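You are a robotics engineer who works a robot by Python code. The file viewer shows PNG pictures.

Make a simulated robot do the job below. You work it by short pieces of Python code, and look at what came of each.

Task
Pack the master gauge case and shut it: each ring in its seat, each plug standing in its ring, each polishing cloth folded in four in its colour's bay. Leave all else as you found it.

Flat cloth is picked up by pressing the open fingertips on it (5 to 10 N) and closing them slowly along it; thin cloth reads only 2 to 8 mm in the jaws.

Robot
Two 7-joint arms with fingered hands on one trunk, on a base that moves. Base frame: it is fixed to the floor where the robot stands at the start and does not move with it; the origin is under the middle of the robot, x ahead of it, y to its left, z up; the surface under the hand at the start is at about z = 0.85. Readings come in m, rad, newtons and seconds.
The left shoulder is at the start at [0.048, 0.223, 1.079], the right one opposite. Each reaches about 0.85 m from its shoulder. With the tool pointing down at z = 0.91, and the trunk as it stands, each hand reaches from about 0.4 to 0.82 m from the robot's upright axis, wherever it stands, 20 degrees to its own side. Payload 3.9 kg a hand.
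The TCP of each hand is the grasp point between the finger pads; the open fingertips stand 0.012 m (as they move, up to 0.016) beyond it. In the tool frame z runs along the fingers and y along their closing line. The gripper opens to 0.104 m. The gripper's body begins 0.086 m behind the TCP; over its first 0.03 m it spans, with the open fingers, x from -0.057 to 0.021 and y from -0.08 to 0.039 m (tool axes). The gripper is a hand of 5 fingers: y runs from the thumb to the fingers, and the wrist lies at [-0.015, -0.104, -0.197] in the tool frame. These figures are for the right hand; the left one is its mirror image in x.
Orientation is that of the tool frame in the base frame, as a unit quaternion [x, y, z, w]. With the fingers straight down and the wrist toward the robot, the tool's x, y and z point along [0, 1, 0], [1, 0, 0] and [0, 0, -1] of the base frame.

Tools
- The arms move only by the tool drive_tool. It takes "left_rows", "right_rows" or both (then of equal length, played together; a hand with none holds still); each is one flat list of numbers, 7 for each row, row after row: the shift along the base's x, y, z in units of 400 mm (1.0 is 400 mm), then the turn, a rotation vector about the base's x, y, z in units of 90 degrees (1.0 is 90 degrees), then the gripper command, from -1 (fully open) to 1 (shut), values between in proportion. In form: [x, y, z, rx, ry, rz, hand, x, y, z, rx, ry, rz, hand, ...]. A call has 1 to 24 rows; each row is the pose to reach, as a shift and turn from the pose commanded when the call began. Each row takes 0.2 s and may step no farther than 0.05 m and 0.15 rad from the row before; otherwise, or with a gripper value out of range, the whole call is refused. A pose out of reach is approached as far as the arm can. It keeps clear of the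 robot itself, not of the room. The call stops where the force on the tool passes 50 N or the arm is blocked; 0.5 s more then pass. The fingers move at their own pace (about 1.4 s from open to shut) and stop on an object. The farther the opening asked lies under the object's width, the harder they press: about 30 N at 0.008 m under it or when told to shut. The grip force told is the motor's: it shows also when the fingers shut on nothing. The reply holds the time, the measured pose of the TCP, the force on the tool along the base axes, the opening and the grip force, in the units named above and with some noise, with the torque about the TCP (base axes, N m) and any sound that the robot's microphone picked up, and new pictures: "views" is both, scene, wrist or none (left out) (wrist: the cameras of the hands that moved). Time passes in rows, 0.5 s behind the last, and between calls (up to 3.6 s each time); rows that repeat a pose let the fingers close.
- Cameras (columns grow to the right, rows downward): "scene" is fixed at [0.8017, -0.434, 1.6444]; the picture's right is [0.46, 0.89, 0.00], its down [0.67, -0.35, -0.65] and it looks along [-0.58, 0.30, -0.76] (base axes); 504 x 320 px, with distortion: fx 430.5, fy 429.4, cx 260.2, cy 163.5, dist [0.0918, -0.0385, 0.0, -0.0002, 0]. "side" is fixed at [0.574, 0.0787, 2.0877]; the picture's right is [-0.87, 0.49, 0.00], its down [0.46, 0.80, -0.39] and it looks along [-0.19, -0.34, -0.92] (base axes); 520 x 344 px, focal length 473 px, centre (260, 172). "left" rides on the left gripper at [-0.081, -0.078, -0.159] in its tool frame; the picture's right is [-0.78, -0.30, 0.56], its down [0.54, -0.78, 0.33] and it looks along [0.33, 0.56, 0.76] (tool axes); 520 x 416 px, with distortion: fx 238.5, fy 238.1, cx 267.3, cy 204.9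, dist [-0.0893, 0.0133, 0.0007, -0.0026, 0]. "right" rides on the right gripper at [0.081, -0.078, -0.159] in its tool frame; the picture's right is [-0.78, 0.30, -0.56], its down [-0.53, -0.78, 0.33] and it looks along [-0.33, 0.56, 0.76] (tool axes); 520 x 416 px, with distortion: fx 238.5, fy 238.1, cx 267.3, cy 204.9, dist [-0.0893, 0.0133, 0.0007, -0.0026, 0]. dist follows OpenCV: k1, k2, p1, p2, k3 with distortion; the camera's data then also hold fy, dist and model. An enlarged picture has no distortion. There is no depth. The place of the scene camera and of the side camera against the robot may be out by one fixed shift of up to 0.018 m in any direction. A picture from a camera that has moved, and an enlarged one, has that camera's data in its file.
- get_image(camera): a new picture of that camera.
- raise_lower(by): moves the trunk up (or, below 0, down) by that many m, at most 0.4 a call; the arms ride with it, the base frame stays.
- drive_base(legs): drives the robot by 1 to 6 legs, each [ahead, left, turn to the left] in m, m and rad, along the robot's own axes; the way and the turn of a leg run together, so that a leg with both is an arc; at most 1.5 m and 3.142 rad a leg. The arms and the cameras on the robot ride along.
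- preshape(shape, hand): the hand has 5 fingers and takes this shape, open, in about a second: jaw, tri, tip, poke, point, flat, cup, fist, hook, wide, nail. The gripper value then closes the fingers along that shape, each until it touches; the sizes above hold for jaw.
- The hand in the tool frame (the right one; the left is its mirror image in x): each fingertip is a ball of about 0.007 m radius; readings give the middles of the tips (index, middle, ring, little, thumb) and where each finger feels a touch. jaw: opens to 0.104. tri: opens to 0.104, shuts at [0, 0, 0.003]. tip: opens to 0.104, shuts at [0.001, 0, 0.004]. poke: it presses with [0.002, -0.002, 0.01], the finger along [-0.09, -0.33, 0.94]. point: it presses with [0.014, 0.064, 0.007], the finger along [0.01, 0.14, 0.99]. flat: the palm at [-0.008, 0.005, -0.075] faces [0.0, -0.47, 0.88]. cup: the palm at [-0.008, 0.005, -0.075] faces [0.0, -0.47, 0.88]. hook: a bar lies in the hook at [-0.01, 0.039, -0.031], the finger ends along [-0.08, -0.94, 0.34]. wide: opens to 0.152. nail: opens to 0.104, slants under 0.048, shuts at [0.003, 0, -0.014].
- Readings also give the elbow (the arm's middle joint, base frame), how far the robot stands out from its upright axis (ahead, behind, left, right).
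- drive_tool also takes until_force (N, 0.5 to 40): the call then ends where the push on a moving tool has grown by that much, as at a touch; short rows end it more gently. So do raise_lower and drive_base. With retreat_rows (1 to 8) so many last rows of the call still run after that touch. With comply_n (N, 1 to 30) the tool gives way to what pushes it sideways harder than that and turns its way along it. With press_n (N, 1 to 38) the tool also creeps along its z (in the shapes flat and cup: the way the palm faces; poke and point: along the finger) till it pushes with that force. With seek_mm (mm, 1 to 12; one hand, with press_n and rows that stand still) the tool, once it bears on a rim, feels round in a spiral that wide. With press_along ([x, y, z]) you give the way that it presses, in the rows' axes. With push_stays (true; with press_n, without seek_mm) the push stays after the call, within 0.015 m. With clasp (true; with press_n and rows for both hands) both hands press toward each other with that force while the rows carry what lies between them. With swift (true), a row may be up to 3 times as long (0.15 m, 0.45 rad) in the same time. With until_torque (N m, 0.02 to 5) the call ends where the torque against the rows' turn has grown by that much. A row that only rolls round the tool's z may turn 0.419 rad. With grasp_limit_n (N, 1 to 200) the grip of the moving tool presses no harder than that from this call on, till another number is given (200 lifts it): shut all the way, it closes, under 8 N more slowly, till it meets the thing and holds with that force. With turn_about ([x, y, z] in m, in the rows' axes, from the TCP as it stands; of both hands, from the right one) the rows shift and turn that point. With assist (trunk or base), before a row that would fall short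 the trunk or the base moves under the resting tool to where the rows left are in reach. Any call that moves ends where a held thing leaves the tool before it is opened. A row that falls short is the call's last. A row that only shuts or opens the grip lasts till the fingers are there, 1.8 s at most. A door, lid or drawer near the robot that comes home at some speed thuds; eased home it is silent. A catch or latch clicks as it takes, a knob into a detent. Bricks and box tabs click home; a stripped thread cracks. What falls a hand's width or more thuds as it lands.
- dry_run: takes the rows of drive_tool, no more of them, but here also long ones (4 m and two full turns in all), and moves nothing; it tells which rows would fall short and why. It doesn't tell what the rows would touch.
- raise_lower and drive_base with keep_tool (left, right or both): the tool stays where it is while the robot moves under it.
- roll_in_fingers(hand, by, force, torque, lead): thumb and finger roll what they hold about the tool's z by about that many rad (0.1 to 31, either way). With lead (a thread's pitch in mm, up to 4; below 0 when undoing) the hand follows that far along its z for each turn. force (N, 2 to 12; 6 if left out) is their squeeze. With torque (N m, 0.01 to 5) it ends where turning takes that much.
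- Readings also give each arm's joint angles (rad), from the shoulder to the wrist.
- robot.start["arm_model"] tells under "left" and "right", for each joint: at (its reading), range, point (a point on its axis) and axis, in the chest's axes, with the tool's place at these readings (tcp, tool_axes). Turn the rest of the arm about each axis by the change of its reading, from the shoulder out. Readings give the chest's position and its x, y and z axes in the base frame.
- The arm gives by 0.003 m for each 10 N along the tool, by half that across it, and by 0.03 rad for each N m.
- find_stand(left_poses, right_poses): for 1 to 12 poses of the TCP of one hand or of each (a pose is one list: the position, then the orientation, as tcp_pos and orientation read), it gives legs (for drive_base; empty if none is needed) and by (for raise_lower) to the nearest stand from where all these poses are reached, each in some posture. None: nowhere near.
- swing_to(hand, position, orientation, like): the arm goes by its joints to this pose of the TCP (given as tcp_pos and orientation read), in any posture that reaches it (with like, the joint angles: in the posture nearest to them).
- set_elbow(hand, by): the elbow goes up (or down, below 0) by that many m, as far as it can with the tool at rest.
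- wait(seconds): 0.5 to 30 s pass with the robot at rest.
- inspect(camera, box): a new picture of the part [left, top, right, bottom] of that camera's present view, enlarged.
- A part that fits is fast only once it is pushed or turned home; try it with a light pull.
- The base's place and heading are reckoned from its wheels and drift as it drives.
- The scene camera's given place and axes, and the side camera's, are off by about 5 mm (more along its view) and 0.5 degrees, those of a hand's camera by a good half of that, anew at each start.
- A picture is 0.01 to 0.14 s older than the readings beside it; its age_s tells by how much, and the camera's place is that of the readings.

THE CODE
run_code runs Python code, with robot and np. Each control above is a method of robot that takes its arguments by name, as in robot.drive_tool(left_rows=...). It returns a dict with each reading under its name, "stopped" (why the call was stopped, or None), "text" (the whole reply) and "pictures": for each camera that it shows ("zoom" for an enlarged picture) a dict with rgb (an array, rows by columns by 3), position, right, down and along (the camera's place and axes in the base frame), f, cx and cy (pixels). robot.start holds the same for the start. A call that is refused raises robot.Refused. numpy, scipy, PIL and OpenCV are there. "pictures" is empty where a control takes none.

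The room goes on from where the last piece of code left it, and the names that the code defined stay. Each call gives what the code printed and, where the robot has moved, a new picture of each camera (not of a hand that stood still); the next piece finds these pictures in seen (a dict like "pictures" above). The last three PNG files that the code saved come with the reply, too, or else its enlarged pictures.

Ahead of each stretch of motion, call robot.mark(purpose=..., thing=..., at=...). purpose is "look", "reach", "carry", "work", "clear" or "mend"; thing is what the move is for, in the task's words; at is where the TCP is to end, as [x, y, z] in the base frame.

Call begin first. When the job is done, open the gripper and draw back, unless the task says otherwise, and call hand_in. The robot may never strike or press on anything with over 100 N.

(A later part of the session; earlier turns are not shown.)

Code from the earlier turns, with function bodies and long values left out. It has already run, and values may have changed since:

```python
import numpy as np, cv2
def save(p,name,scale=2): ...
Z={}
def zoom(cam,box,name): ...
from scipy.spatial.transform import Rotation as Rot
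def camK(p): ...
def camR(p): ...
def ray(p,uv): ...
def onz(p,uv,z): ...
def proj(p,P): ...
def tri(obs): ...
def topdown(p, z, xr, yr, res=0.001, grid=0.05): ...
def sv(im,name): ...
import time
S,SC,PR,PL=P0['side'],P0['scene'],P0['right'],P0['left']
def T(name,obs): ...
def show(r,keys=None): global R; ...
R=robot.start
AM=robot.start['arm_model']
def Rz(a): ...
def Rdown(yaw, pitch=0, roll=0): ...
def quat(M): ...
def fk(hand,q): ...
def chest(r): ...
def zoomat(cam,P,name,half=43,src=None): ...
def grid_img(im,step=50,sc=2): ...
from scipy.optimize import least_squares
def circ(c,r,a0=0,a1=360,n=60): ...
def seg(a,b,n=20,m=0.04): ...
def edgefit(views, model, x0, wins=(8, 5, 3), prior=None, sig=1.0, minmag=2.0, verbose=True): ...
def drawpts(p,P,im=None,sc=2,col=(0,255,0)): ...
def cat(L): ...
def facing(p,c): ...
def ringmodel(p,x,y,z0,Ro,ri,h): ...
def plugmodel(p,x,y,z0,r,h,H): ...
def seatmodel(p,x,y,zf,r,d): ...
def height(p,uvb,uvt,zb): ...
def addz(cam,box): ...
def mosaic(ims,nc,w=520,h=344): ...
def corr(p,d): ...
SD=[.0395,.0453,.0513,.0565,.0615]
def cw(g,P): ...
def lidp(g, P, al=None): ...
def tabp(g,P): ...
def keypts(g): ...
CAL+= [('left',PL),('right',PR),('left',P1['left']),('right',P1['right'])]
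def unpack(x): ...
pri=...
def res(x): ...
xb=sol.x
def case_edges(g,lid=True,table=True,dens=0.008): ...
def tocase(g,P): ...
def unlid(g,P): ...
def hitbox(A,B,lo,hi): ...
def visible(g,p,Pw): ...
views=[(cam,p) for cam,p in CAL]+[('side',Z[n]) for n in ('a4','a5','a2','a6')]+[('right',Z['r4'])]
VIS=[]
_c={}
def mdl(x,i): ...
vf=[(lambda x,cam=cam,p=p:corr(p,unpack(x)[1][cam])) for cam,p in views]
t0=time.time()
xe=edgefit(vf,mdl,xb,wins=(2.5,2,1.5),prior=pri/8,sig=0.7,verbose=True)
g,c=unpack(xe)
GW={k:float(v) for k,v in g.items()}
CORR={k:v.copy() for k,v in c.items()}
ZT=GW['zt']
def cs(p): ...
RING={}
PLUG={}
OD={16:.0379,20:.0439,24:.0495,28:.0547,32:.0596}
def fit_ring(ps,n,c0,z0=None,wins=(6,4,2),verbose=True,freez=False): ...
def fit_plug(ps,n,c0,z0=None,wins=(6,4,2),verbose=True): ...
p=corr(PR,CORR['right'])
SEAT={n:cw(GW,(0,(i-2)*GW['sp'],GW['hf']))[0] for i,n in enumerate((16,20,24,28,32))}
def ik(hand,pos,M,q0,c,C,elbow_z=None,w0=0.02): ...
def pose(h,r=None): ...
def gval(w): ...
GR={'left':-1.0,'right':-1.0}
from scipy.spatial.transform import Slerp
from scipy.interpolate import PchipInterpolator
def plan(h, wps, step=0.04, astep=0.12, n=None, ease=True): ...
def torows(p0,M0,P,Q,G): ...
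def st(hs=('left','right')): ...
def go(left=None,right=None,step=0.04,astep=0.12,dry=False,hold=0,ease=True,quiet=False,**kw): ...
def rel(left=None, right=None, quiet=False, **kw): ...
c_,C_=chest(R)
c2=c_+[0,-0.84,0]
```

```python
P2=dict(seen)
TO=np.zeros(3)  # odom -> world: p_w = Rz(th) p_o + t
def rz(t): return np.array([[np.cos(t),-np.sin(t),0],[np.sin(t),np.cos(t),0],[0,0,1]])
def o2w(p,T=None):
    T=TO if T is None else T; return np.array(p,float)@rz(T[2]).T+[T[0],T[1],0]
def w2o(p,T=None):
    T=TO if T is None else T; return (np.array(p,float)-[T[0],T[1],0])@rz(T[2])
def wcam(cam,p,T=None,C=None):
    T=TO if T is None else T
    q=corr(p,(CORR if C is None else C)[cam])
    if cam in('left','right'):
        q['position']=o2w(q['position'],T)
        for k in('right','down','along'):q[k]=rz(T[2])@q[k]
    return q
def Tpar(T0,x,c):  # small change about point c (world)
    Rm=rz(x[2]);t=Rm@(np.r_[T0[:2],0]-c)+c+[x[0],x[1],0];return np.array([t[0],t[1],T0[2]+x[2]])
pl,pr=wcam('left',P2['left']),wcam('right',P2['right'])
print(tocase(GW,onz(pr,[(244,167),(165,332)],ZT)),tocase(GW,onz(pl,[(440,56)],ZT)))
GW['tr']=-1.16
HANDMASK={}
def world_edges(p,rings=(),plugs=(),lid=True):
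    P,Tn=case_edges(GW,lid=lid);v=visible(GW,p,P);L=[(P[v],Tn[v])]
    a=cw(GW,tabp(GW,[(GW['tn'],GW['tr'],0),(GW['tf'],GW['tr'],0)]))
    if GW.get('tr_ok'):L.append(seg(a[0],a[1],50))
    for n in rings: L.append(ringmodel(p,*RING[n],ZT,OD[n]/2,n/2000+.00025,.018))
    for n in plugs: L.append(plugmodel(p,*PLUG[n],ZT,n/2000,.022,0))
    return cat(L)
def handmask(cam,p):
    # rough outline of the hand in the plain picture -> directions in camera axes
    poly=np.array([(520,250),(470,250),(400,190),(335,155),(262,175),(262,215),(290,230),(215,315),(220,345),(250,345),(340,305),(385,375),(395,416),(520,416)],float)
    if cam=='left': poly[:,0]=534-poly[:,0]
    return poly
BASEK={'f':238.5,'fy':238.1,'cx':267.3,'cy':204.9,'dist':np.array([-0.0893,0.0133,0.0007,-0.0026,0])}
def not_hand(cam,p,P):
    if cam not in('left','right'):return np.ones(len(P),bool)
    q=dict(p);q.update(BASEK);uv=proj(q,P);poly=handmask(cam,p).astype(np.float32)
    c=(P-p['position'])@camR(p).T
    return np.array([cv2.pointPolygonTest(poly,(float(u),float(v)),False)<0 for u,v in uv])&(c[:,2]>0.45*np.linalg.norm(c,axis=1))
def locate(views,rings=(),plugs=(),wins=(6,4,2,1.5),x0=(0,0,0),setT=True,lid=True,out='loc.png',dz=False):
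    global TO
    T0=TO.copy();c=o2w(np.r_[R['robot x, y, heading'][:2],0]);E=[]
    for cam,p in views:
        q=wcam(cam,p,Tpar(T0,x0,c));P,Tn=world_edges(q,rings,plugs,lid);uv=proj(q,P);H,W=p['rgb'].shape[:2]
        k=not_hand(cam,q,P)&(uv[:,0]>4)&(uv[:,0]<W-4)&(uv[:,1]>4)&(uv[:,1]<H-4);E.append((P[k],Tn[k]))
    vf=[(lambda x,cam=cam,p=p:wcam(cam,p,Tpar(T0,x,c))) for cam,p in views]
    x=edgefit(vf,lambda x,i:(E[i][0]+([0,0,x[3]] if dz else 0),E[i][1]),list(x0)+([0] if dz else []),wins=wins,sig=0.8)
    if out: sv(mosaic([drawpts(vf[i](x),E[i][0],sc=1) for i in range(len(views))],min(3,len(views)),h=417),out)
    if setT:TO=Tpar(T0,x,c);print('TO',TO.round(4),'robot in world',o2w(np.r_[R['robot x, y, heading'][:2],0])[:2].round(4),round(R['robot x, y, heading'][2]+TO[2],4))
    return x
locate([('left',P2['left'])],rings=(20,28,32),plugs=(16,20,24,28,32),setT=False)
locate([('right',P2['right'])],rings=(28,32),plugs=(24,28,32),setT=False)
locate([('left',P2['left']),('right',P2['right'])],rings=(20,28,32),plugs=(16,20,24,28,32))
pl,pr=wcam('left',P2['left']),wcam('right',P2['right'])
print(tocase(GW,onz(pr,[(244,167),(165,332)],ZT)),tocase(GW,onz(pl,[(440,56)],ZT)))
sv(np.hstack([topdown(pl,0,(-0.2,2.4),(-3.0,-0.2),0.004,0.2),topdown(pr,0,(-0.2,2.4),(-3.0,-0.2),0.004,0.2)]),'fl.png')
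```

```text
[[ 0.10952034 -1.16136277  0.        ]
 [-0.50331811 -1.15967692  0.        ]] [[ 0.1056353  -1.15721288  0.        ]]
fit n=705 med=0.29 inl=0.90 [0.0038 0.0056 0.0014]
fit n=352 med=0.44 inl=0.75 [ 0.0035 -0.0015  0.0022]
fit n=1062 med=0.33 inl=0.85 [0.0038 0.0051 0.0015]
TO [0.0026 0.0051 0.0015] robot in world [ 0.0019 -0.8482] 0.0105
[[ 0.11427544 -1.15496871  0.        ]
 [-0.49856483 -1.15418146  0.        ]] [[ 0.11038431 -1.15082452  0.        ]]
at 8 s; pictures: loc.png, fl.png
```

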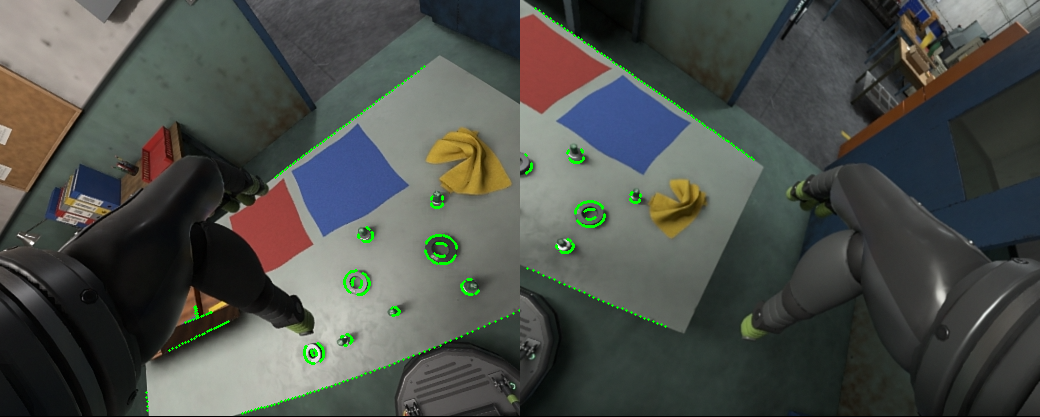

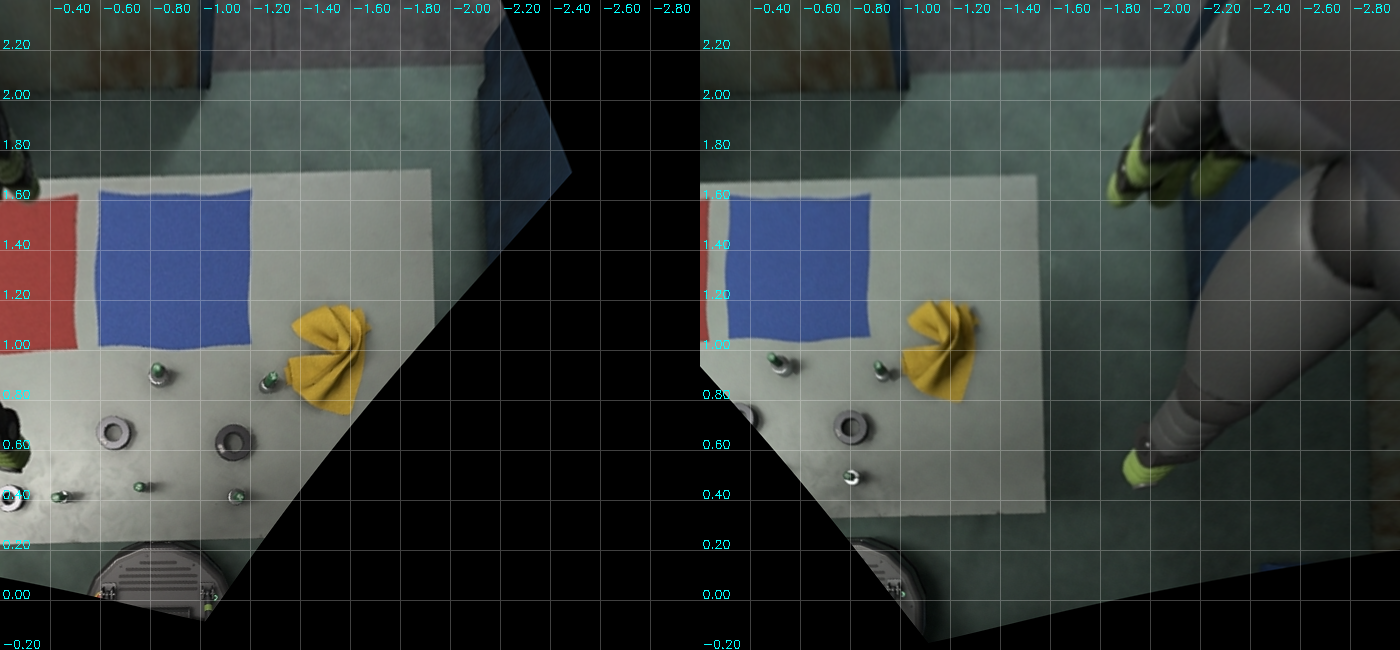

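```python
GW['tr']=-1.153
zoom('right',[220,336,340,416],'r6')
zoom('right',[390,190,520,294],'r7')
C2=[]
for cam,b in (('left',[330,200,500,336]),('left',[270,280,420,400]),('left',[390,40,520,210]),('right',[0,130,160,258]),('right',[120,140,290,345])):
    C2.append((cam,robot.inspect(camera=cam,box=b)['pictures']['zoom']))
locate(C2[:3],rings=(20,28,32),plugs=(16,20,24,28,32),setT=False,wins=(6,4,2),out='loc1.png')
locate(C2[3:],rings=(20,28,32),plugs=(16,20,24,28,32),setT=False,wins=(10,6,4,2),out=None)
```

```text
r6 {'position': array([ 0.3593, -1.2089,  1.5604]), 'right': array([ 0.3015, -0.7724,  0.559 ]), 'down': array([-0.7718, -0.5419, -0.3327]), 'along': array([ 0.5599, -0.3311, -0.7595]), 'f': 955.1, 'cx': 201.2, 'cy': -520.4, 'age_s': 0.055, 'rgb': (417, 520, 3)}
r7 {'position': array([ 0.3593, -1.2089,  1.5604]), 'right': array([ 0.3015, -0.7724,  0.559 ]), 'down': array([-0.7718, -0.5419, -0.3327]), 'along': array([ 0.5599, -0.3311, -0.7595]), 'f': 772.7, 'cx': -409.3, 'cy': 72.9, 'age_s': 0.055, 'rgb': (417, 520, 3)}
fit n=811 med=0.58 inl=0.67 [-0.0006 -0.0003  0.0007]
fit n=353 med=0.48 inl=0.76 [-0.0002 -0.0017  0.0012]
at 8 s; pictures: r6.png, r7.png, loc1.png
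```

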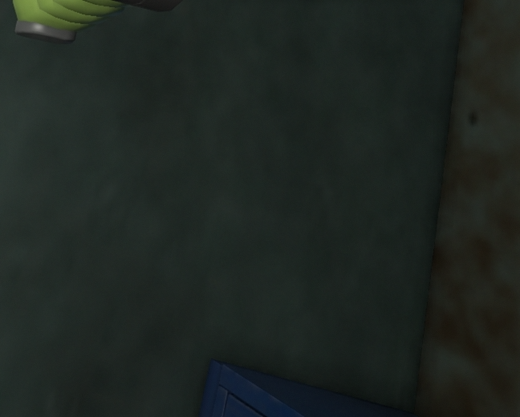

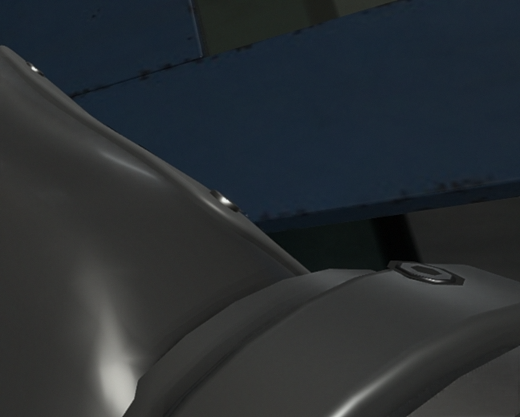

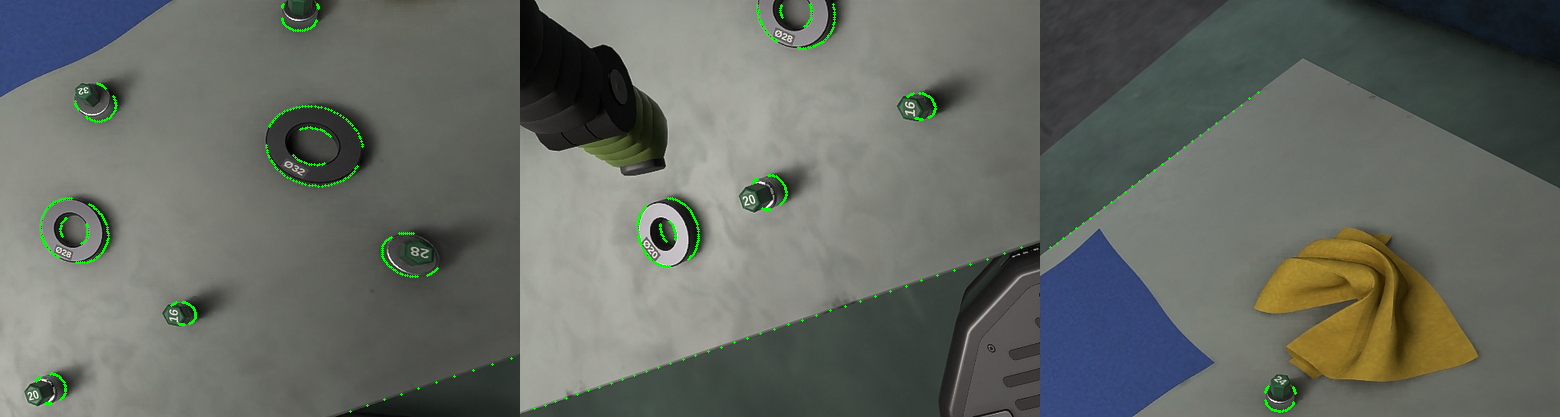

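```python
p=wcam('right',Z['r7']);v=ray(p,[(400,218),(300,228)]);print('door edge',[(p['position']+k*(-2.14-p['position'][1])/k[1]).round(3) for k in v])
def wp(p,yaw=None,w=None,pitch=0,roll=0):
    return (None if p is None else w2o(p), None if yaw is None else rz(-TO[2])@Rdown(yaw,pitch,roll), None if w is None else gval(w))
def wpose(h,r=None):
    p,M=pose(h,r);return o2w(p),rz(TO[2])@M
robot.mark(purpose='reach',thing='rings 20 and 32',at=w2o(np.r_[RING[32],0.93]).tolist())
show(robot.preshape(shape='tri',hand='left'));show(robot.preshape(shape='tri',hand='right'))
print(R['left_fingertips'],R['right_fingertips'])
L=[wp([0.45,-0.72,1.14],-5),wp(np.r_[RING[20],0.93],-10,OD[20]+0.028)]
Rr=[wp([0.49,-1.10,1.14],8),wp(np.r_[RING[32],0.93],15,OD[32]+0.024)]
go(L,Rr,dry=True)
```

```text
door edge [array([ 0.918, -2.14 ,  1.383]), array([ 0.922, -2.14 ,  1.306])]
[[-0.0073, 0.0587, 0.0032], [0.0093, 0.0594, 0.0029], [0.0254, -0.0076, -0.0549], [0.0357, -0.0091, -0.0613], [0.0002, -0.0597, 0.0023]] [[0.0081, 0.0585, 0.0032], [-0.0095, 0.059, 0.0038], [-0.0254, -0.0079, -0.051], [-0.0366, -0.0084, -0.0554], [0.0005, -0.0594, 0.0025]]
16 rows; every row is in reach
left fingertips at the last pose, as now bent (base frame): [[0.468, -0.676, 0.928], [0.472, -0.659, 0.927], [0.41, -0.632, 0.986], [0.41, -0.621, 0.992], [0.353, -0.647, 0.929]]
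right fingertips at the last pose, as now bent (base frame): [[0.558, -1.005, 0.929], [0.563, -1.021, 0.928], [0.502, -1.054, 0.983], [0.505, -1.066, 0.989], [0.447, -1.043, 0.93]]
at 10 s; pictures: scene, side
```

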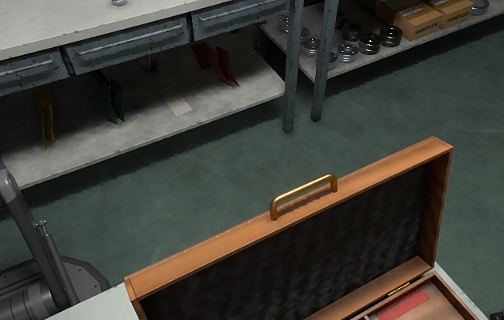

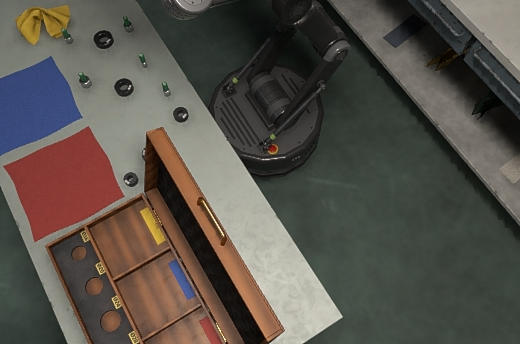

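```python
go(L,Rr)
print(R['left_fingertips'],R['right_fingertips'])
def hz(cam,Pw,half=50,name=None):
    # enlarged hand/fixed camera view about a world point (uses a fresh plain picture for aiming)
    p=robot.get_image(camera=cam)['pictures'][cam];q=wcam(cam,p);u,v=proj(q,Pw)[0];H,W=p['rgb'].shape[:2];hv=half*H/W
    u=np.clip(u,half,W-half);v=np.clip(v,hv,H-hv)
    z=robot.inspect(camera=cam,box=[int(round(u-half)),int(round(v-hv)),int(round(u+half)),int(round(v+hv))])['pictures']['zoom']
    if name:Z[name]=z
    return z
zl=hz('left',np.r_[RING[20],0.87],90);zr=hz('right',np.r_[RING[32],0.87],90)
ims=[]
for cam,z,n in (('left',zl,20),('right',zr,32)):
    q=wcam(cam,z);ims.append(drawpts(q,ringmodel(q,*RING[n],ZT,OD[n]/2,n/2000,.018)[0],sc=1))
sv(mosaic(ims,2,h=417),'m1.png')
```

```text
left tcp [ 0.4138 -0.6574  0.9317] yaw -10.0 z [ 0.001 -0.004 -1.   ] F [-0.9, 0.3, 0.1] w 0.0725 grip 0.1 elbow [0.1683, -0.3603, 1.1778] q [1.066, 1.023, -1.466, 2.155, 0.588, -1.11, 1.14]
right tcp [ 0.5046 -1.0278  0.933 ] yaw 14.5 z [-0.002  0.001 -1.   ] F [0.7, -0.3, 0.6] w 0.0825 grip 0.1 elbow [0.2176, -1.3063, 1.1495] q [1.023, 0.827, -1.272, 1.822, 0.735, -1.07, 0.822]
left joints allow a turn about the tool's z of: [3.84, -1.92] | right joints allow a turn about the tool's z of: [2.443, -3.316] | robot x, y, heading: [-0.0019, -0.8533, 0.009] | chest position: [-0.0299, -0.8539, 1.2649]
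[[-0.0085, 0.043, 0.0039], [0.0094, 0.043, 0.0032], [0.0254, -0.0076, -0.0549], [0.0363, -0.0089, -0.0616], [-0.0001, -0.0446, 0.0033]] [[0.0085, 0.049, 0.0038], [-0.0093, 0.0472, 0.0037], [-0.025, -0.0069, -0.0552], [-0.0368, -0.0079, -0.0616], [0.0, -0.05, 0.0032]]
at 15 s; pictures: scene, right, left, side, m1.png
```

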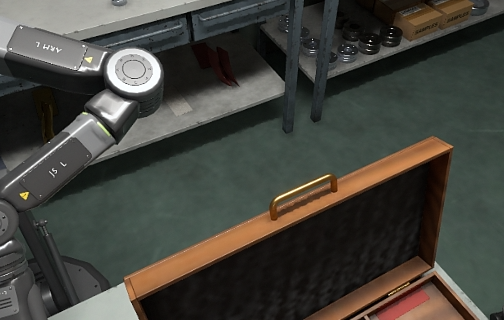

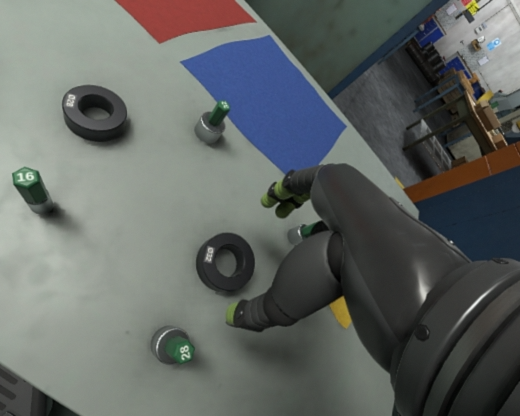

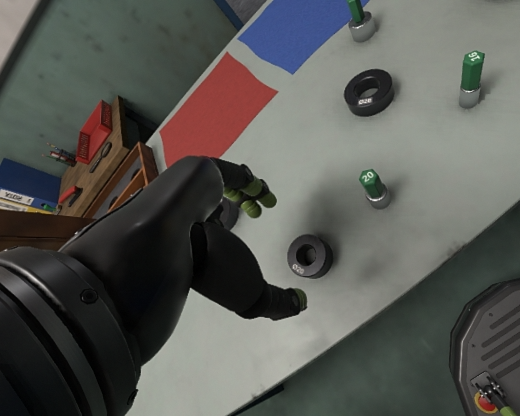

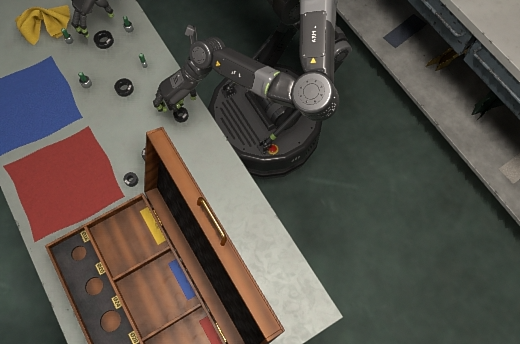

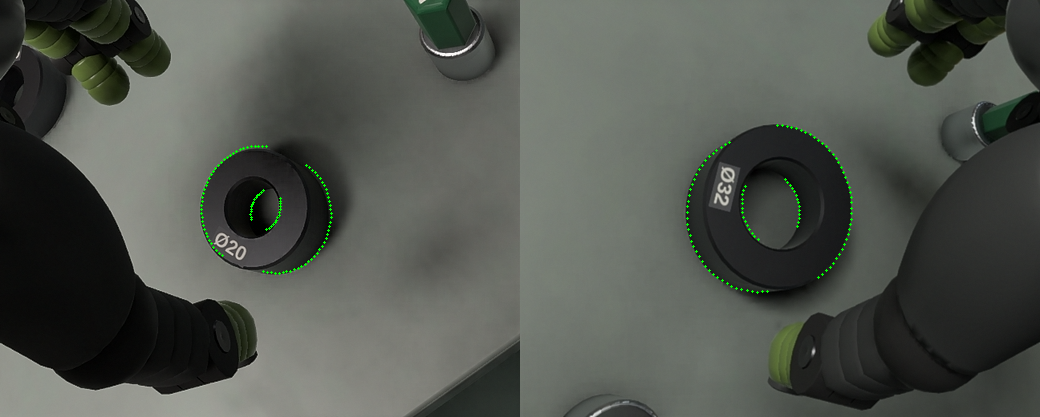

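```python
def tips(h,r=None):
    p,M=wpose(h,r);return p+np.array((R if r is None else r)[h+'_fingertips'])@M.T
def ballpts(p,c,r=0.007,n=24):
    d=c-p['position'];d/=np.linalg.norm(d);a=np.cross(d,[0,0,1.]);a/=np.linalg.norm(a);b=np.cross(d,a);t=np.linspace(0,2*np.pi,n,endpoint=False)[:,None]
    return c+r*(np.cos(t)*a+np.sin(t)*b)
ims=[];NEAR=[]
for cam,z,n in (('left',zl,20),('right',zr,32)):
    q=wcam(cam,z);x=fit_ring([q],n,RING[n],freez=True,wins=(4,2,2));print(cam,x-np.r_[RING[n],ZT],wpose(cam)[0].round(4))
    ims.append(drawpts(q,np.vstack([ballpts(q,t) for t in tips(cam)[[0,1,4]]]),sc=2));NEAR.append((cam,z,TO.copy()))
sv(np.hstack(ims)[:,::1],'m1.png')
zs=hz('side',np.r_[RING[20],0.90],43);q=wcam('side',zs)
sv(drawpts(q,np.vstack([ballpts(q,t) for t in tips('left')[[0,1,4]]])),'m2.png')
```

```text
fit n=95 med=0.24 inl=0.89 [ 0.4184 -0.6523  0.8486]
left [ 0.00028595  0.00136914 -0.00111947] [ 0.4173 -0.6517  0.9317]
fit n=106 med=0.23 inl=0.93 [ 0.5099 -1.0238  0.8507]
right [-0.00059784  0.00060863  0.00097088] [ 0.5087 -1.022   0.933 ]
at 15 s; pictures: m2.png
```

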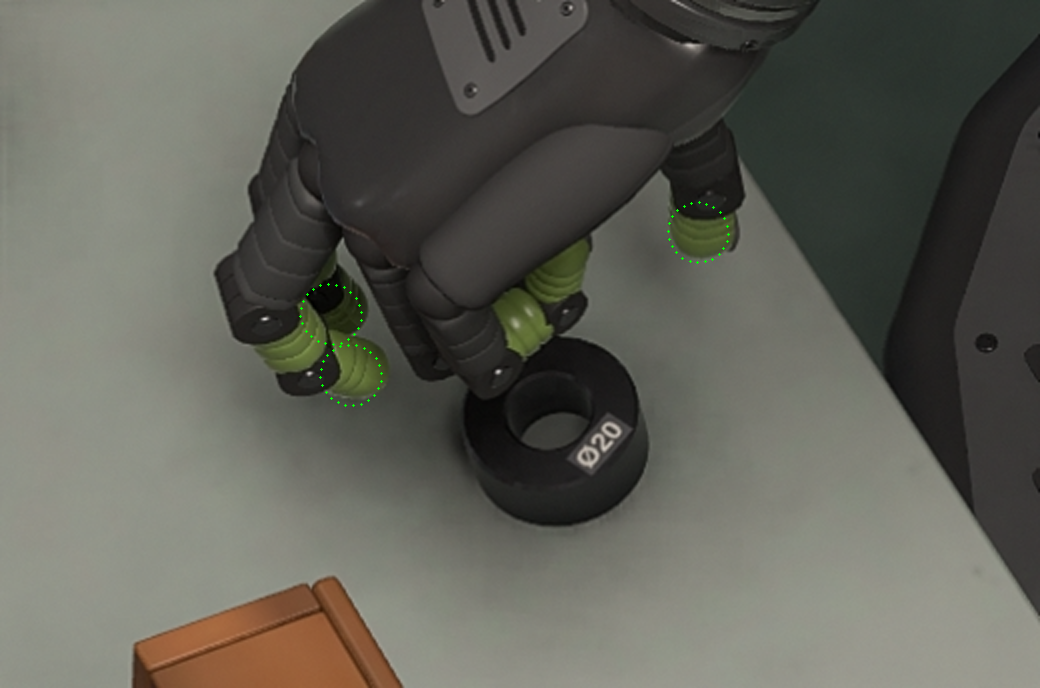

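```python
def intool(h,q,uv,xt,r=None):
    p,M=wpose(h,r);o=(q['position']-p)@M;v=ray(q,uv)@M;t=(xt-o[0])/v[:,0];return (o+v*t[:,None]).round(4)
print(intool('left',q,[(155,188),(132,161)],0.0094+0.007), intool('left',q,[(250,186)],0.036+0.007),intool('left',q,[(355,98)],0.007))
zz=hz('left',tips('left')[0],45);qq=wcam('left',zz)
sv(grid_img(drawpts(qq,np.vstack([ballpts(qq,t) for t in tips('left')[[0,1]]]),sc=1)),'m1.png')
zz2=hz('right',tips('right')[0],45);qq2=wcam('right',zz2)
sv(grid_img(drawpts(qq2,np.vstack([ballpts(qq2,t) for t in tips('right')[[0,1]]]),sc=1)),'m2.png')
```

```text
[[ 0.0164  0.0515 -0.0126]
 [ 0.0164  0.0569 -0.0399]] [[ 0.043   0.0103 -0.0333]] [[ 0.007  -0.0488 -0.0211]]
at 15 s; pictures: m1.png, m2.png
```

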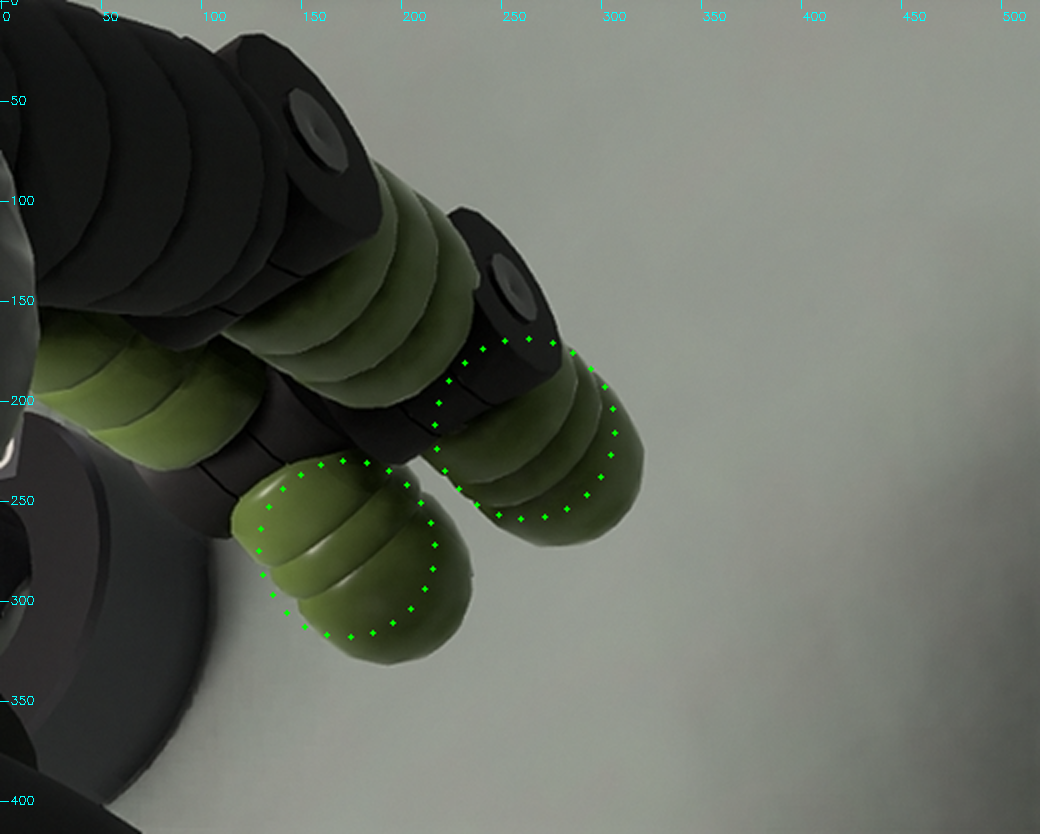

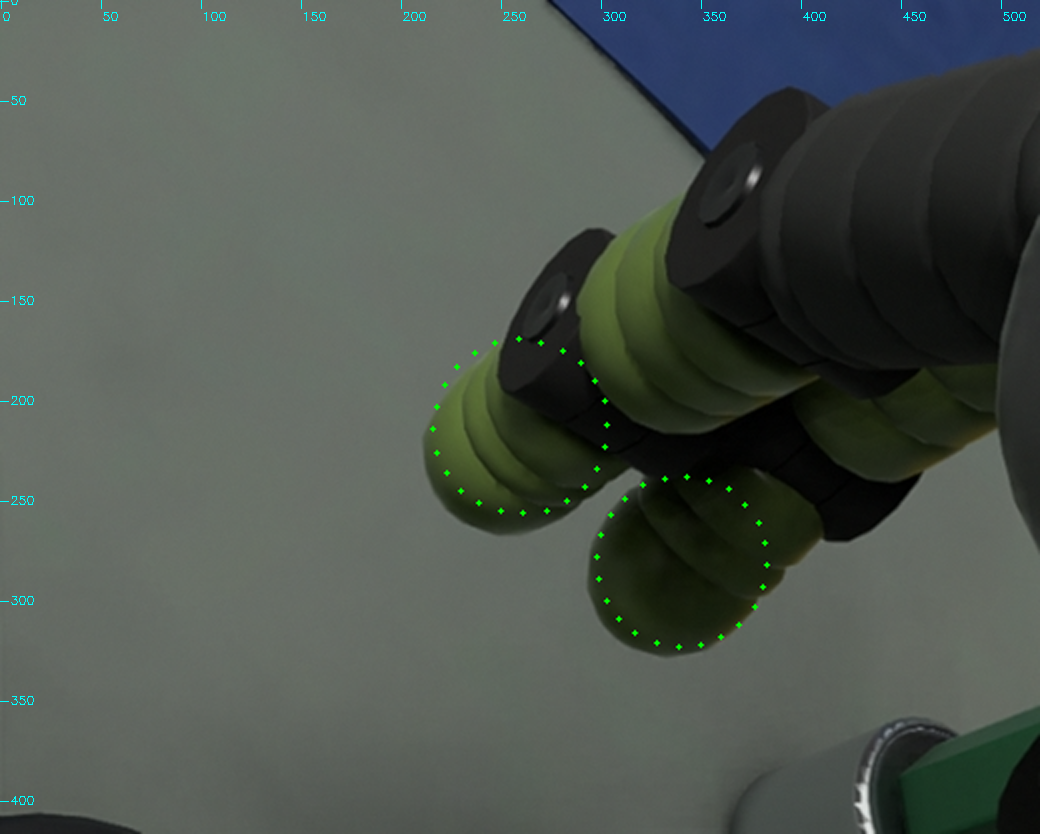

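```python
robot.mark(purpose='reach',thing='rings 20 and 32',at=w2o(np.r_[RING[32],0.867]).tolist())
go([wp([0.4184,-0.6528,0.867],-10)],[wp([0.5100,-1.0240,0.867],15)],step=0.02,quiet=True)
st()
print(tips('left')[[0,1,4]].round(4),tips('right')[[0,1,4]].round(4))
```

```text
left tcp [ 0.4135 -0.6593  0.8664] yaw -10.5 z [-0.002  0.006 -1.   ] F [-0.2, -0.9, 0.3] w 0.0725 grip 0.0 elbow [0.17, -0.372, 1.1472] q [0.935, 0.967, -1.501, 2.037, 0.428, -1.009, 1.175]
right tcp [ 0.5062 -1.0302  0.8681] yaw 15.1 z [ 0.006 -0.005 -1.   ] F [-0.1, 0.2, 0.3] w 0.0825 grip 0.0 elbow [0.2093, -1.2933, 1.1205] q [0.911, 0.787, -1.299, 1.712, 0.618, -0.937, 0.827]
left joints allow a turn about the tool's z of: [0.698, -2.094] | right joints allow a turn about the tool's z of: [2.793, -2.618] | robot x, y, heading: [-0.0019, -0.8533, 0.009] | chest position: [-0.0297, -0.8538, 1.2649]
[[ 0.4578 -0.6697  0.8623]
 [ 0.461  -0.6521  0.8631]
 [ 0.3732 -0.6456  0.8632]] [[ 0.5554 -1.0033  0.8645]
 [ 0.5583 -1.021   0.8647]
 [ 0.4621 -1.0375  0.8647]]
at 16 s; pictures: scene, right, left, side
```

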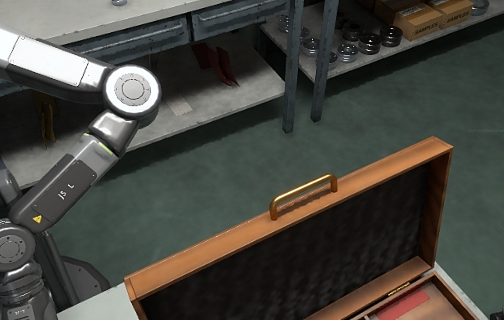

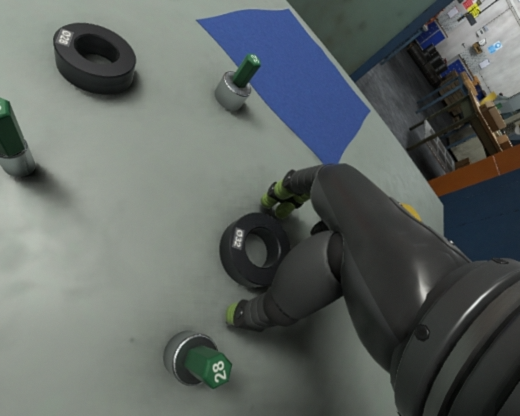

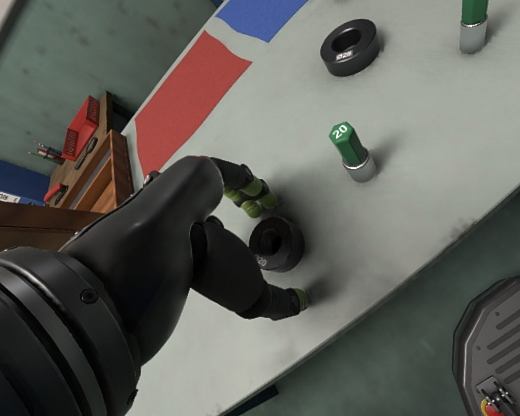

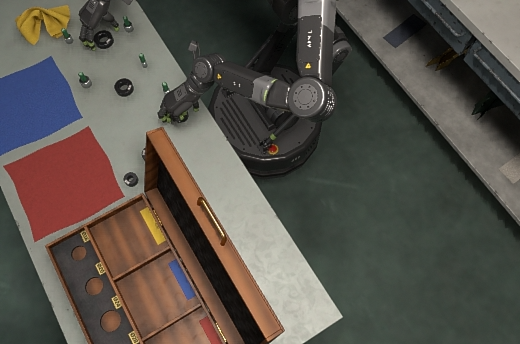

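```python
rel([(0.001,0.0005,0,1.0)],[(0,0,-0.0015,1.0)],grasp_limit_n=15)
print(R['left_fingertips'],R['right_fingertips'])
```

```text
left tcp [ 0.4151 -0.6572  0.8675] yaw -10.5 z [-0.001  0.007 -1.   ] F [0.1, 0.1, -0.1] w 0.0543 grip 0.1 elbow [0.17, -0.372, 1.1472] q [0.937, 0.967, -1.499, 2.032, 0.429, -1.005, 1.173]
right tcp [ 0.5065 -1.0296  0.8661] yaw 15.0 z [ 0.006 -0.005 -1.   ] F [1.5, 1.3, -0.4] w 0.0626 grip 0.1 elbow [0.2099, -1.2948, 1.1192] q [0.908, 0.785, -1.3, 1.709, 0.613, -0.935, 0.829]
right_touch: [[0.006, 0.0328, 0.0036], [-0.0093, 0.032, 0.0042], -, -, -] | left joints allow a turn about the tool's z of: [0.698, -2.094] | right joints allow a turn about the tool's z of: [2.793, -2.618] | robot x, y, heading: [-0.0019, -0.8533, 0.009] | chest position: [-0.0298, -0.8538, 1.2649]
[[-0.0075, 0.0317, 0.0039], [0.0087, 0.0314, 0.003], [0.0254, -0.0076, -0.0549], [0.0363, -0.0089, -0.0616], [0.0003, -0.0358, 0.003]] [[0.0077, 0.039, 0.0037], [-0.0085, 0.0385, 0.0045], [-0.025, -0.0069, -0.0552], [-0.0368, -0.0079, -0.0616], [-0.0003, -0.0391, 0.0036]]
at 17 s; pictures: scene, right, left, side
```

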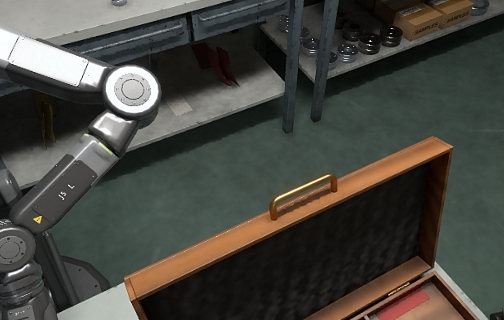

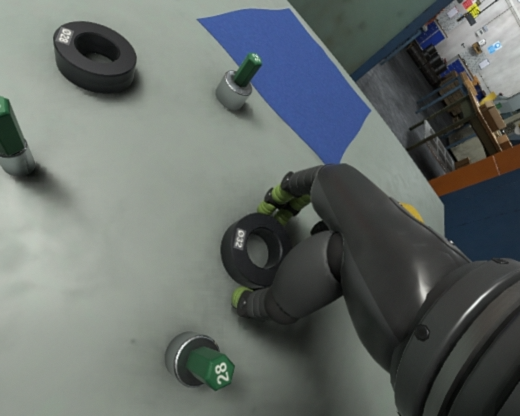

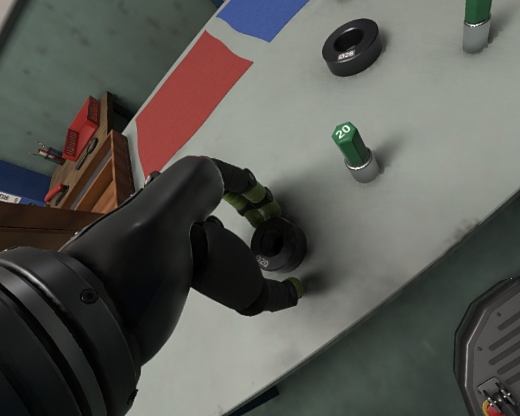

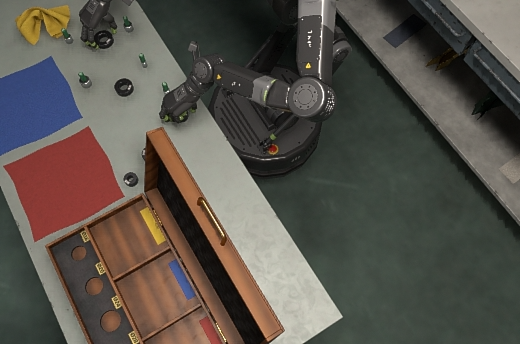

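```python
rel([(0,0,0,1.0)],[(0,0,0,1.0)],grasp_limit_n=15)
print(R['left_fingertips'],R['right_fingertips'])
```

```text
left tcp [ 0.4151 -0.6569  0.8672] yaw -10.5 z [-0.001  0.007 -1.   ] F [-0.7, 0.8, -0.2] w 0.036 grip 10.7 elbow [0.1683, -0.3729, 1.1445] q [0.935, 0.967, -1.499, 2.032, 0.429, -1.005, 1.173]
right tcp [ 0.5064 -1.0295  0.866 ] yaw 15.1 z [ 0.006 -0.005 -1.   ] F [-0.3, 0.0, -0.4] w 0.0518 grip 14.6 elbow [0.2099, -1.2948, 1.1192] q [0.908, 0.785, -1.3, 1.71, 0.614, -0.935, 0.829]
left_mean force: [-0.26, 0.23, 0.23] | left_touch: [[-0.0077, 0.0208, 0.0039], [0.0072, 0.0191, 0.0046], -, -, [-0.0005, -0.0221, 0.003]] | right_mean force: [0.1, 0.5, 0.11] | right_touch: [[0.0067, 0.0303, 0.0039], [-0.0091, 0.0301, 0.0042], -, -, [0.0, -0.0276, 0.0028]] | left joints allow a turn about the tool's z of: [0.698, -2.094] | right joints allow a turn about the tool's z of: [2.793, -2.618] | robot x, y, heading: [-0.0019, -0.8533, 0.009] | chest position: [-0.0297, -0.8536, 1.2649]
[[-0.0085, 0.0249, 0.0041], [0.0098, 0.0238, 0.004], [0.0239, -0.0075, -0.0602], [0.0359, -0.008, -0.066], [-0.0009, -0.0273, 0.0029]] [[0.0088, 0.0344, 0.0036], [-0.0094, 0.0346, 0.0043], [-0.0242, -0.0077, -0.0617], [-0.0362, -0.007, -0.0681], [-0.0002, -0.0325, 0.0043]]
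at 18 s; pictures: scene, right, left, side
```

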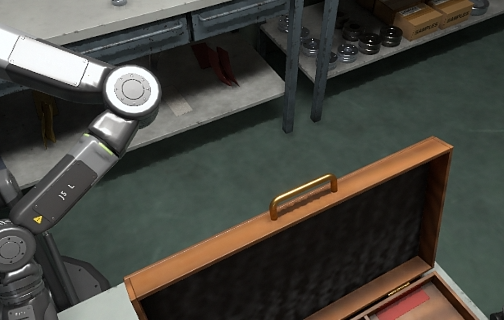

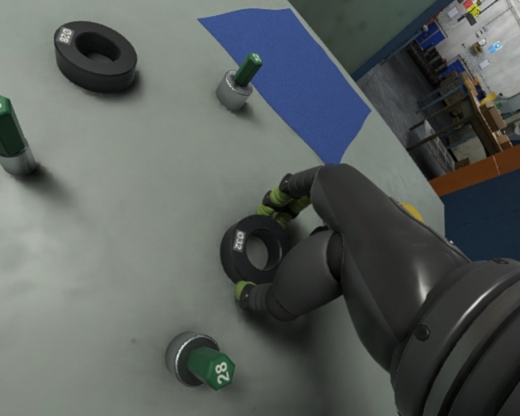

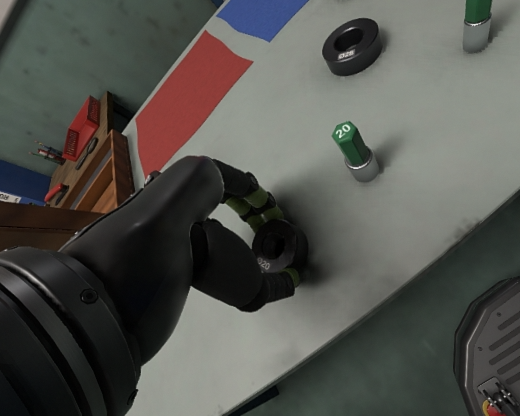

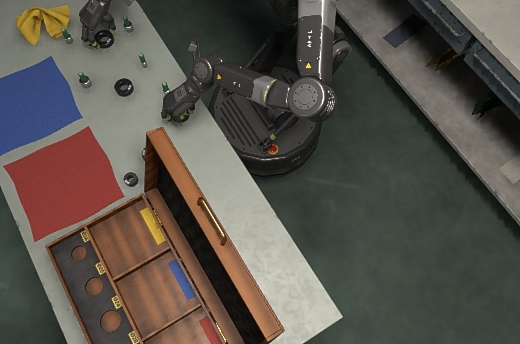

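```python
robot.mark(purpose='carry',thing='rings 20 and 32',at=[0.83,-0.2,0.95])
go([wp([0.4184,-0.653,0.93],-10),wp([0.46,-0.67,1.03],-5)],[wp([0.510,-1.024,0.93],15),wp([0.47,-1.03,1.03],5)])
print(R['stands out'])
assert R['left_gripper_width']>0.03 and R['right_gripper_width']>0.045
r=show(robot.drive_base(legs=[[0.0,-0.52,0.0],[0,-0.565,1.571]]));st();print(R['stands out'])
```

```text
left tcp [ 0.4572 -0.6763  1.0291] yaw -4.9 z [-0.006 -0.003 -1.   ] F [0.4, 0.4, -1.8] w 0.0349 grip 14.8 elbow [0.2135, -0.3842, 1.2054] q [1.278, 0.904, -1.346, 2.096, 0.841, -1.346, 1.115]
right tcp [ 0.4614 -1.0359  1.029 ] yaw 5.1 z [ 0.001  0.004 -1.   ] F [0.2, -0.3, -4.3] w 0.0513 grip 14.8 elbow [0.2127, -1.3229, 1.1824] q [1.14, 0.911, -1.183, 2.101, 0.806, -1.396, 1.047]
left_touch: [[-0.0074, 0.0198, 0.0046], [0.0084, 0.0187, 0.0042], -, -, [-0.0012, -0.022, 0.0026]] | right_touch: [[0.0067, 0.0304, 0.0038], [-0.0084, 0.0297, 0.0044], -, -, [0.0005, -0.0273, 0.0032]] | left joints allow a turn about the tool's z of: [3.84, -1.92] | right joints allow a turn about the tool's z of: [2.269, -3.84] | robot x, y, heading: [-0.0019, -0.8533, 0.009] | chest position: [-0.0306, -0.8547, 1.265]
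[0.53, 0.31, 0.537, 0.543]
left tcp [ 0.1894 -1.2613  1.0285] yaw 84.6 z [ 0.004 -0.004 -1.   ] F [0.4, 0.0, -1.6] w 0.0343 grip 15.1 elbow [-0.1051, -1.5038, 1.2056] q [1.276, 0.906, -1.346, 2.098, 0.84, -1.346, 1.115]
right tcp [ 0.5493 -1.2612  1.0283] yaw 94.8 z [-0.002 -0.002 -1.   ] F [-0.3, -0.1, -3.9] w 0.0511 grip 14.9 elbow [0.832, -1.512, 1.183] q [1.14, 0.909, -1.182, 2.1, 0.81, -1.396, 1.045]
left_touch: [[-0.0073, 0.0207, 0.0041], [0.0075, 0.0194, 0.0048], -, -, [-0.0013, -0.0221, 0.0033]] | right_touch: [[0.0064, 0.0301, 0.0041], [-0.0082, 0.0304, 0.0035], -, -, [-0.0007, -0.0283, 0.0031]] | robot x, y, heading: [0.3658, -1.7218, 1.572] | chest position: [0.362, -1.7501, 1.2654] | cut short: leg 2
[0.53, 0.31, 0.538, 0.541]
at 27 s; pictures: scene, right, left, side
```

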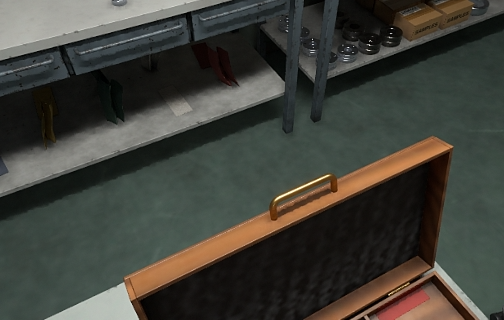

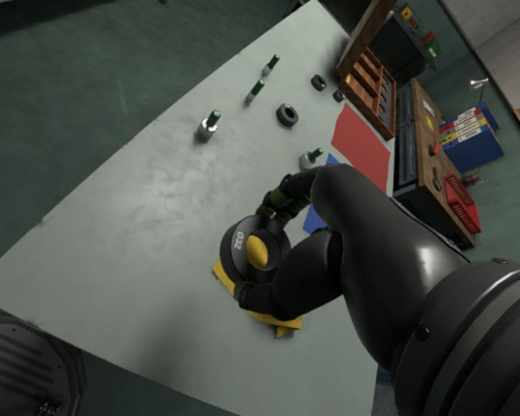

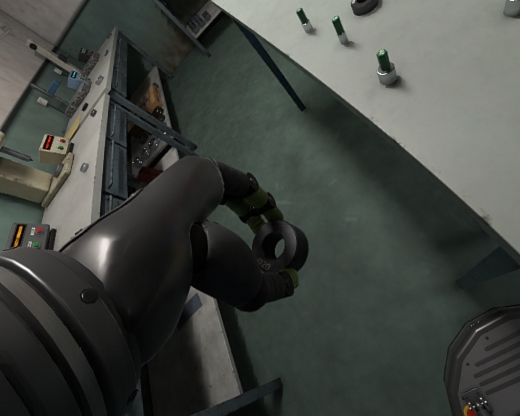

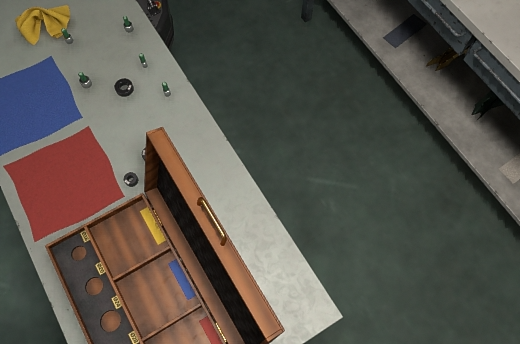

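```python
print(R['text']);print([k for k in R.keys()])
P3=dict(seen);GW['tr_ok']=True
locate([('left',P3['left']),('right',P3['right'])],rings=(28,24,16),plugs=(16,20,32,28),wins=(12,8,4,2,1.5))
pl,pr=wcam('left',P3['left']),wcam('right',P3['right'])
print('legs',onz(pl,[(303,109),(457,283)],0))
sv(topdown(pl,0,(-1.2,1.2),(-2.2,0.6),0.003,0.2),'fl.png')
```

```text
time: 26.7
left_tcp_pos: [0.1894, -1.2613, 1.0285]
left_orientation: [0.047, 0.999, -0.002, 0.002]
left_contact_force: [0.4, 0.0, -1.6]
left_torque: [0.01, 0.02, 0.0]
left_gripper_width: 0.0343
left_grip_force: 15.1
left_shape: tri
left_fingertips: [[-0.0077, 0.0229, 0.0042], [0.0108, 0.0236, 0.0036], [0.0256, -0.0056, -0.0654], [0.0367, -0.006, -0.071], [-0.0005, -0.0266, 0.003]]
left_touch: [[-0.0073, 0.0207, 0.0041], [0.0075, 0.0194, 0.0048], -, -, [-0.0013, -0.0221, 0.0033]]
left_joint angles: [1.276, 0.906, -1.346, 2.098, 0.84, -1.346, 1.115]
left_elbow: [-0.1051, -1.5038, 1.2056]
right_tcp_pos: [0.5493, -1.2612, 1.0283]
right_orientation: [-0.042, 0.999, -0.001, -0.001]
right_contact_force: [-0.3, -0.1, -3.9]
right_torque: [-0.01, -0.01, 0.03]
right_gripper_width: 0.0511
right_grip_force: 14.9
right_shape: tri
right_fingertips: [[0.0088, 0.0344, 0.0036], [-0.0094, 0.0346, 0.0043], [-0.0252, -0.0041, -0.0659], [-0.038, -0.0045, -0.0707], [0.0012, -0.0332, 0.0031]]
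right_touch: [[0.0064, 0.0301, 0.0041], [-0.0082, 0.0304, 0.0035], -, -, [-0.0007, -0.0283, 0.0031]]
right_joint angles: [1.14, 0.909, -1.182, 2.1, 0.81, -1.396, 1.045]
right_elbow: [0.832, -1.512, 1.183]
trunk travel left (down, up): [-0.379, 0.012]
robot x, y, heading: [0.3658, -1.7218, 1.572]
stands out: [0.53, 0.31, 0.538, 0.541]
chest position: [0.362, -1.7501, 1.2654]
chest axes: [[-0.0002, 1.0, -0.0027], [-1.0, -0.0002, -0.0008], [-0.0008, 0.0027, 1.0]]
cut short: leg 2
['stopped', 'text', 'time', 'left_tcp_pos', 'left_orientation', 'left_contact_force', 'left_torque', 'left_gripper_width', 'left_grip_force', 'left_shape', 'left_fingertips', 'left_touch', 'left_joint angles', 'left_elbow', 'right_tcp_pos', 'right_orientation', 'right_contact_force', 'right_torque', 'right_gripper_width', 'right_grip_force', 'right_shape', 'right_fingertips', 'right_touch', 'right_joint angles', 'right_elbow', 'trunk travel left (down, up)', 'robot x, y, heading', 'stands out', 'chest position', 'chest axes', 'cut short', 'pictures']
fit n=1651 med=0.48 inl=0.85 [-0.0043  0.0118  0.0201]
TO [-0.0361  0.0092  0.0215] robot in world [ 0.3666 -1.7043] 1.5935
legs [[ 0.36388737  0.02169552  0.        ]
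 [ 0.38319281 -1.32980031  0.        ]]
at 27 s; pictures: loc.png, fl.png
```

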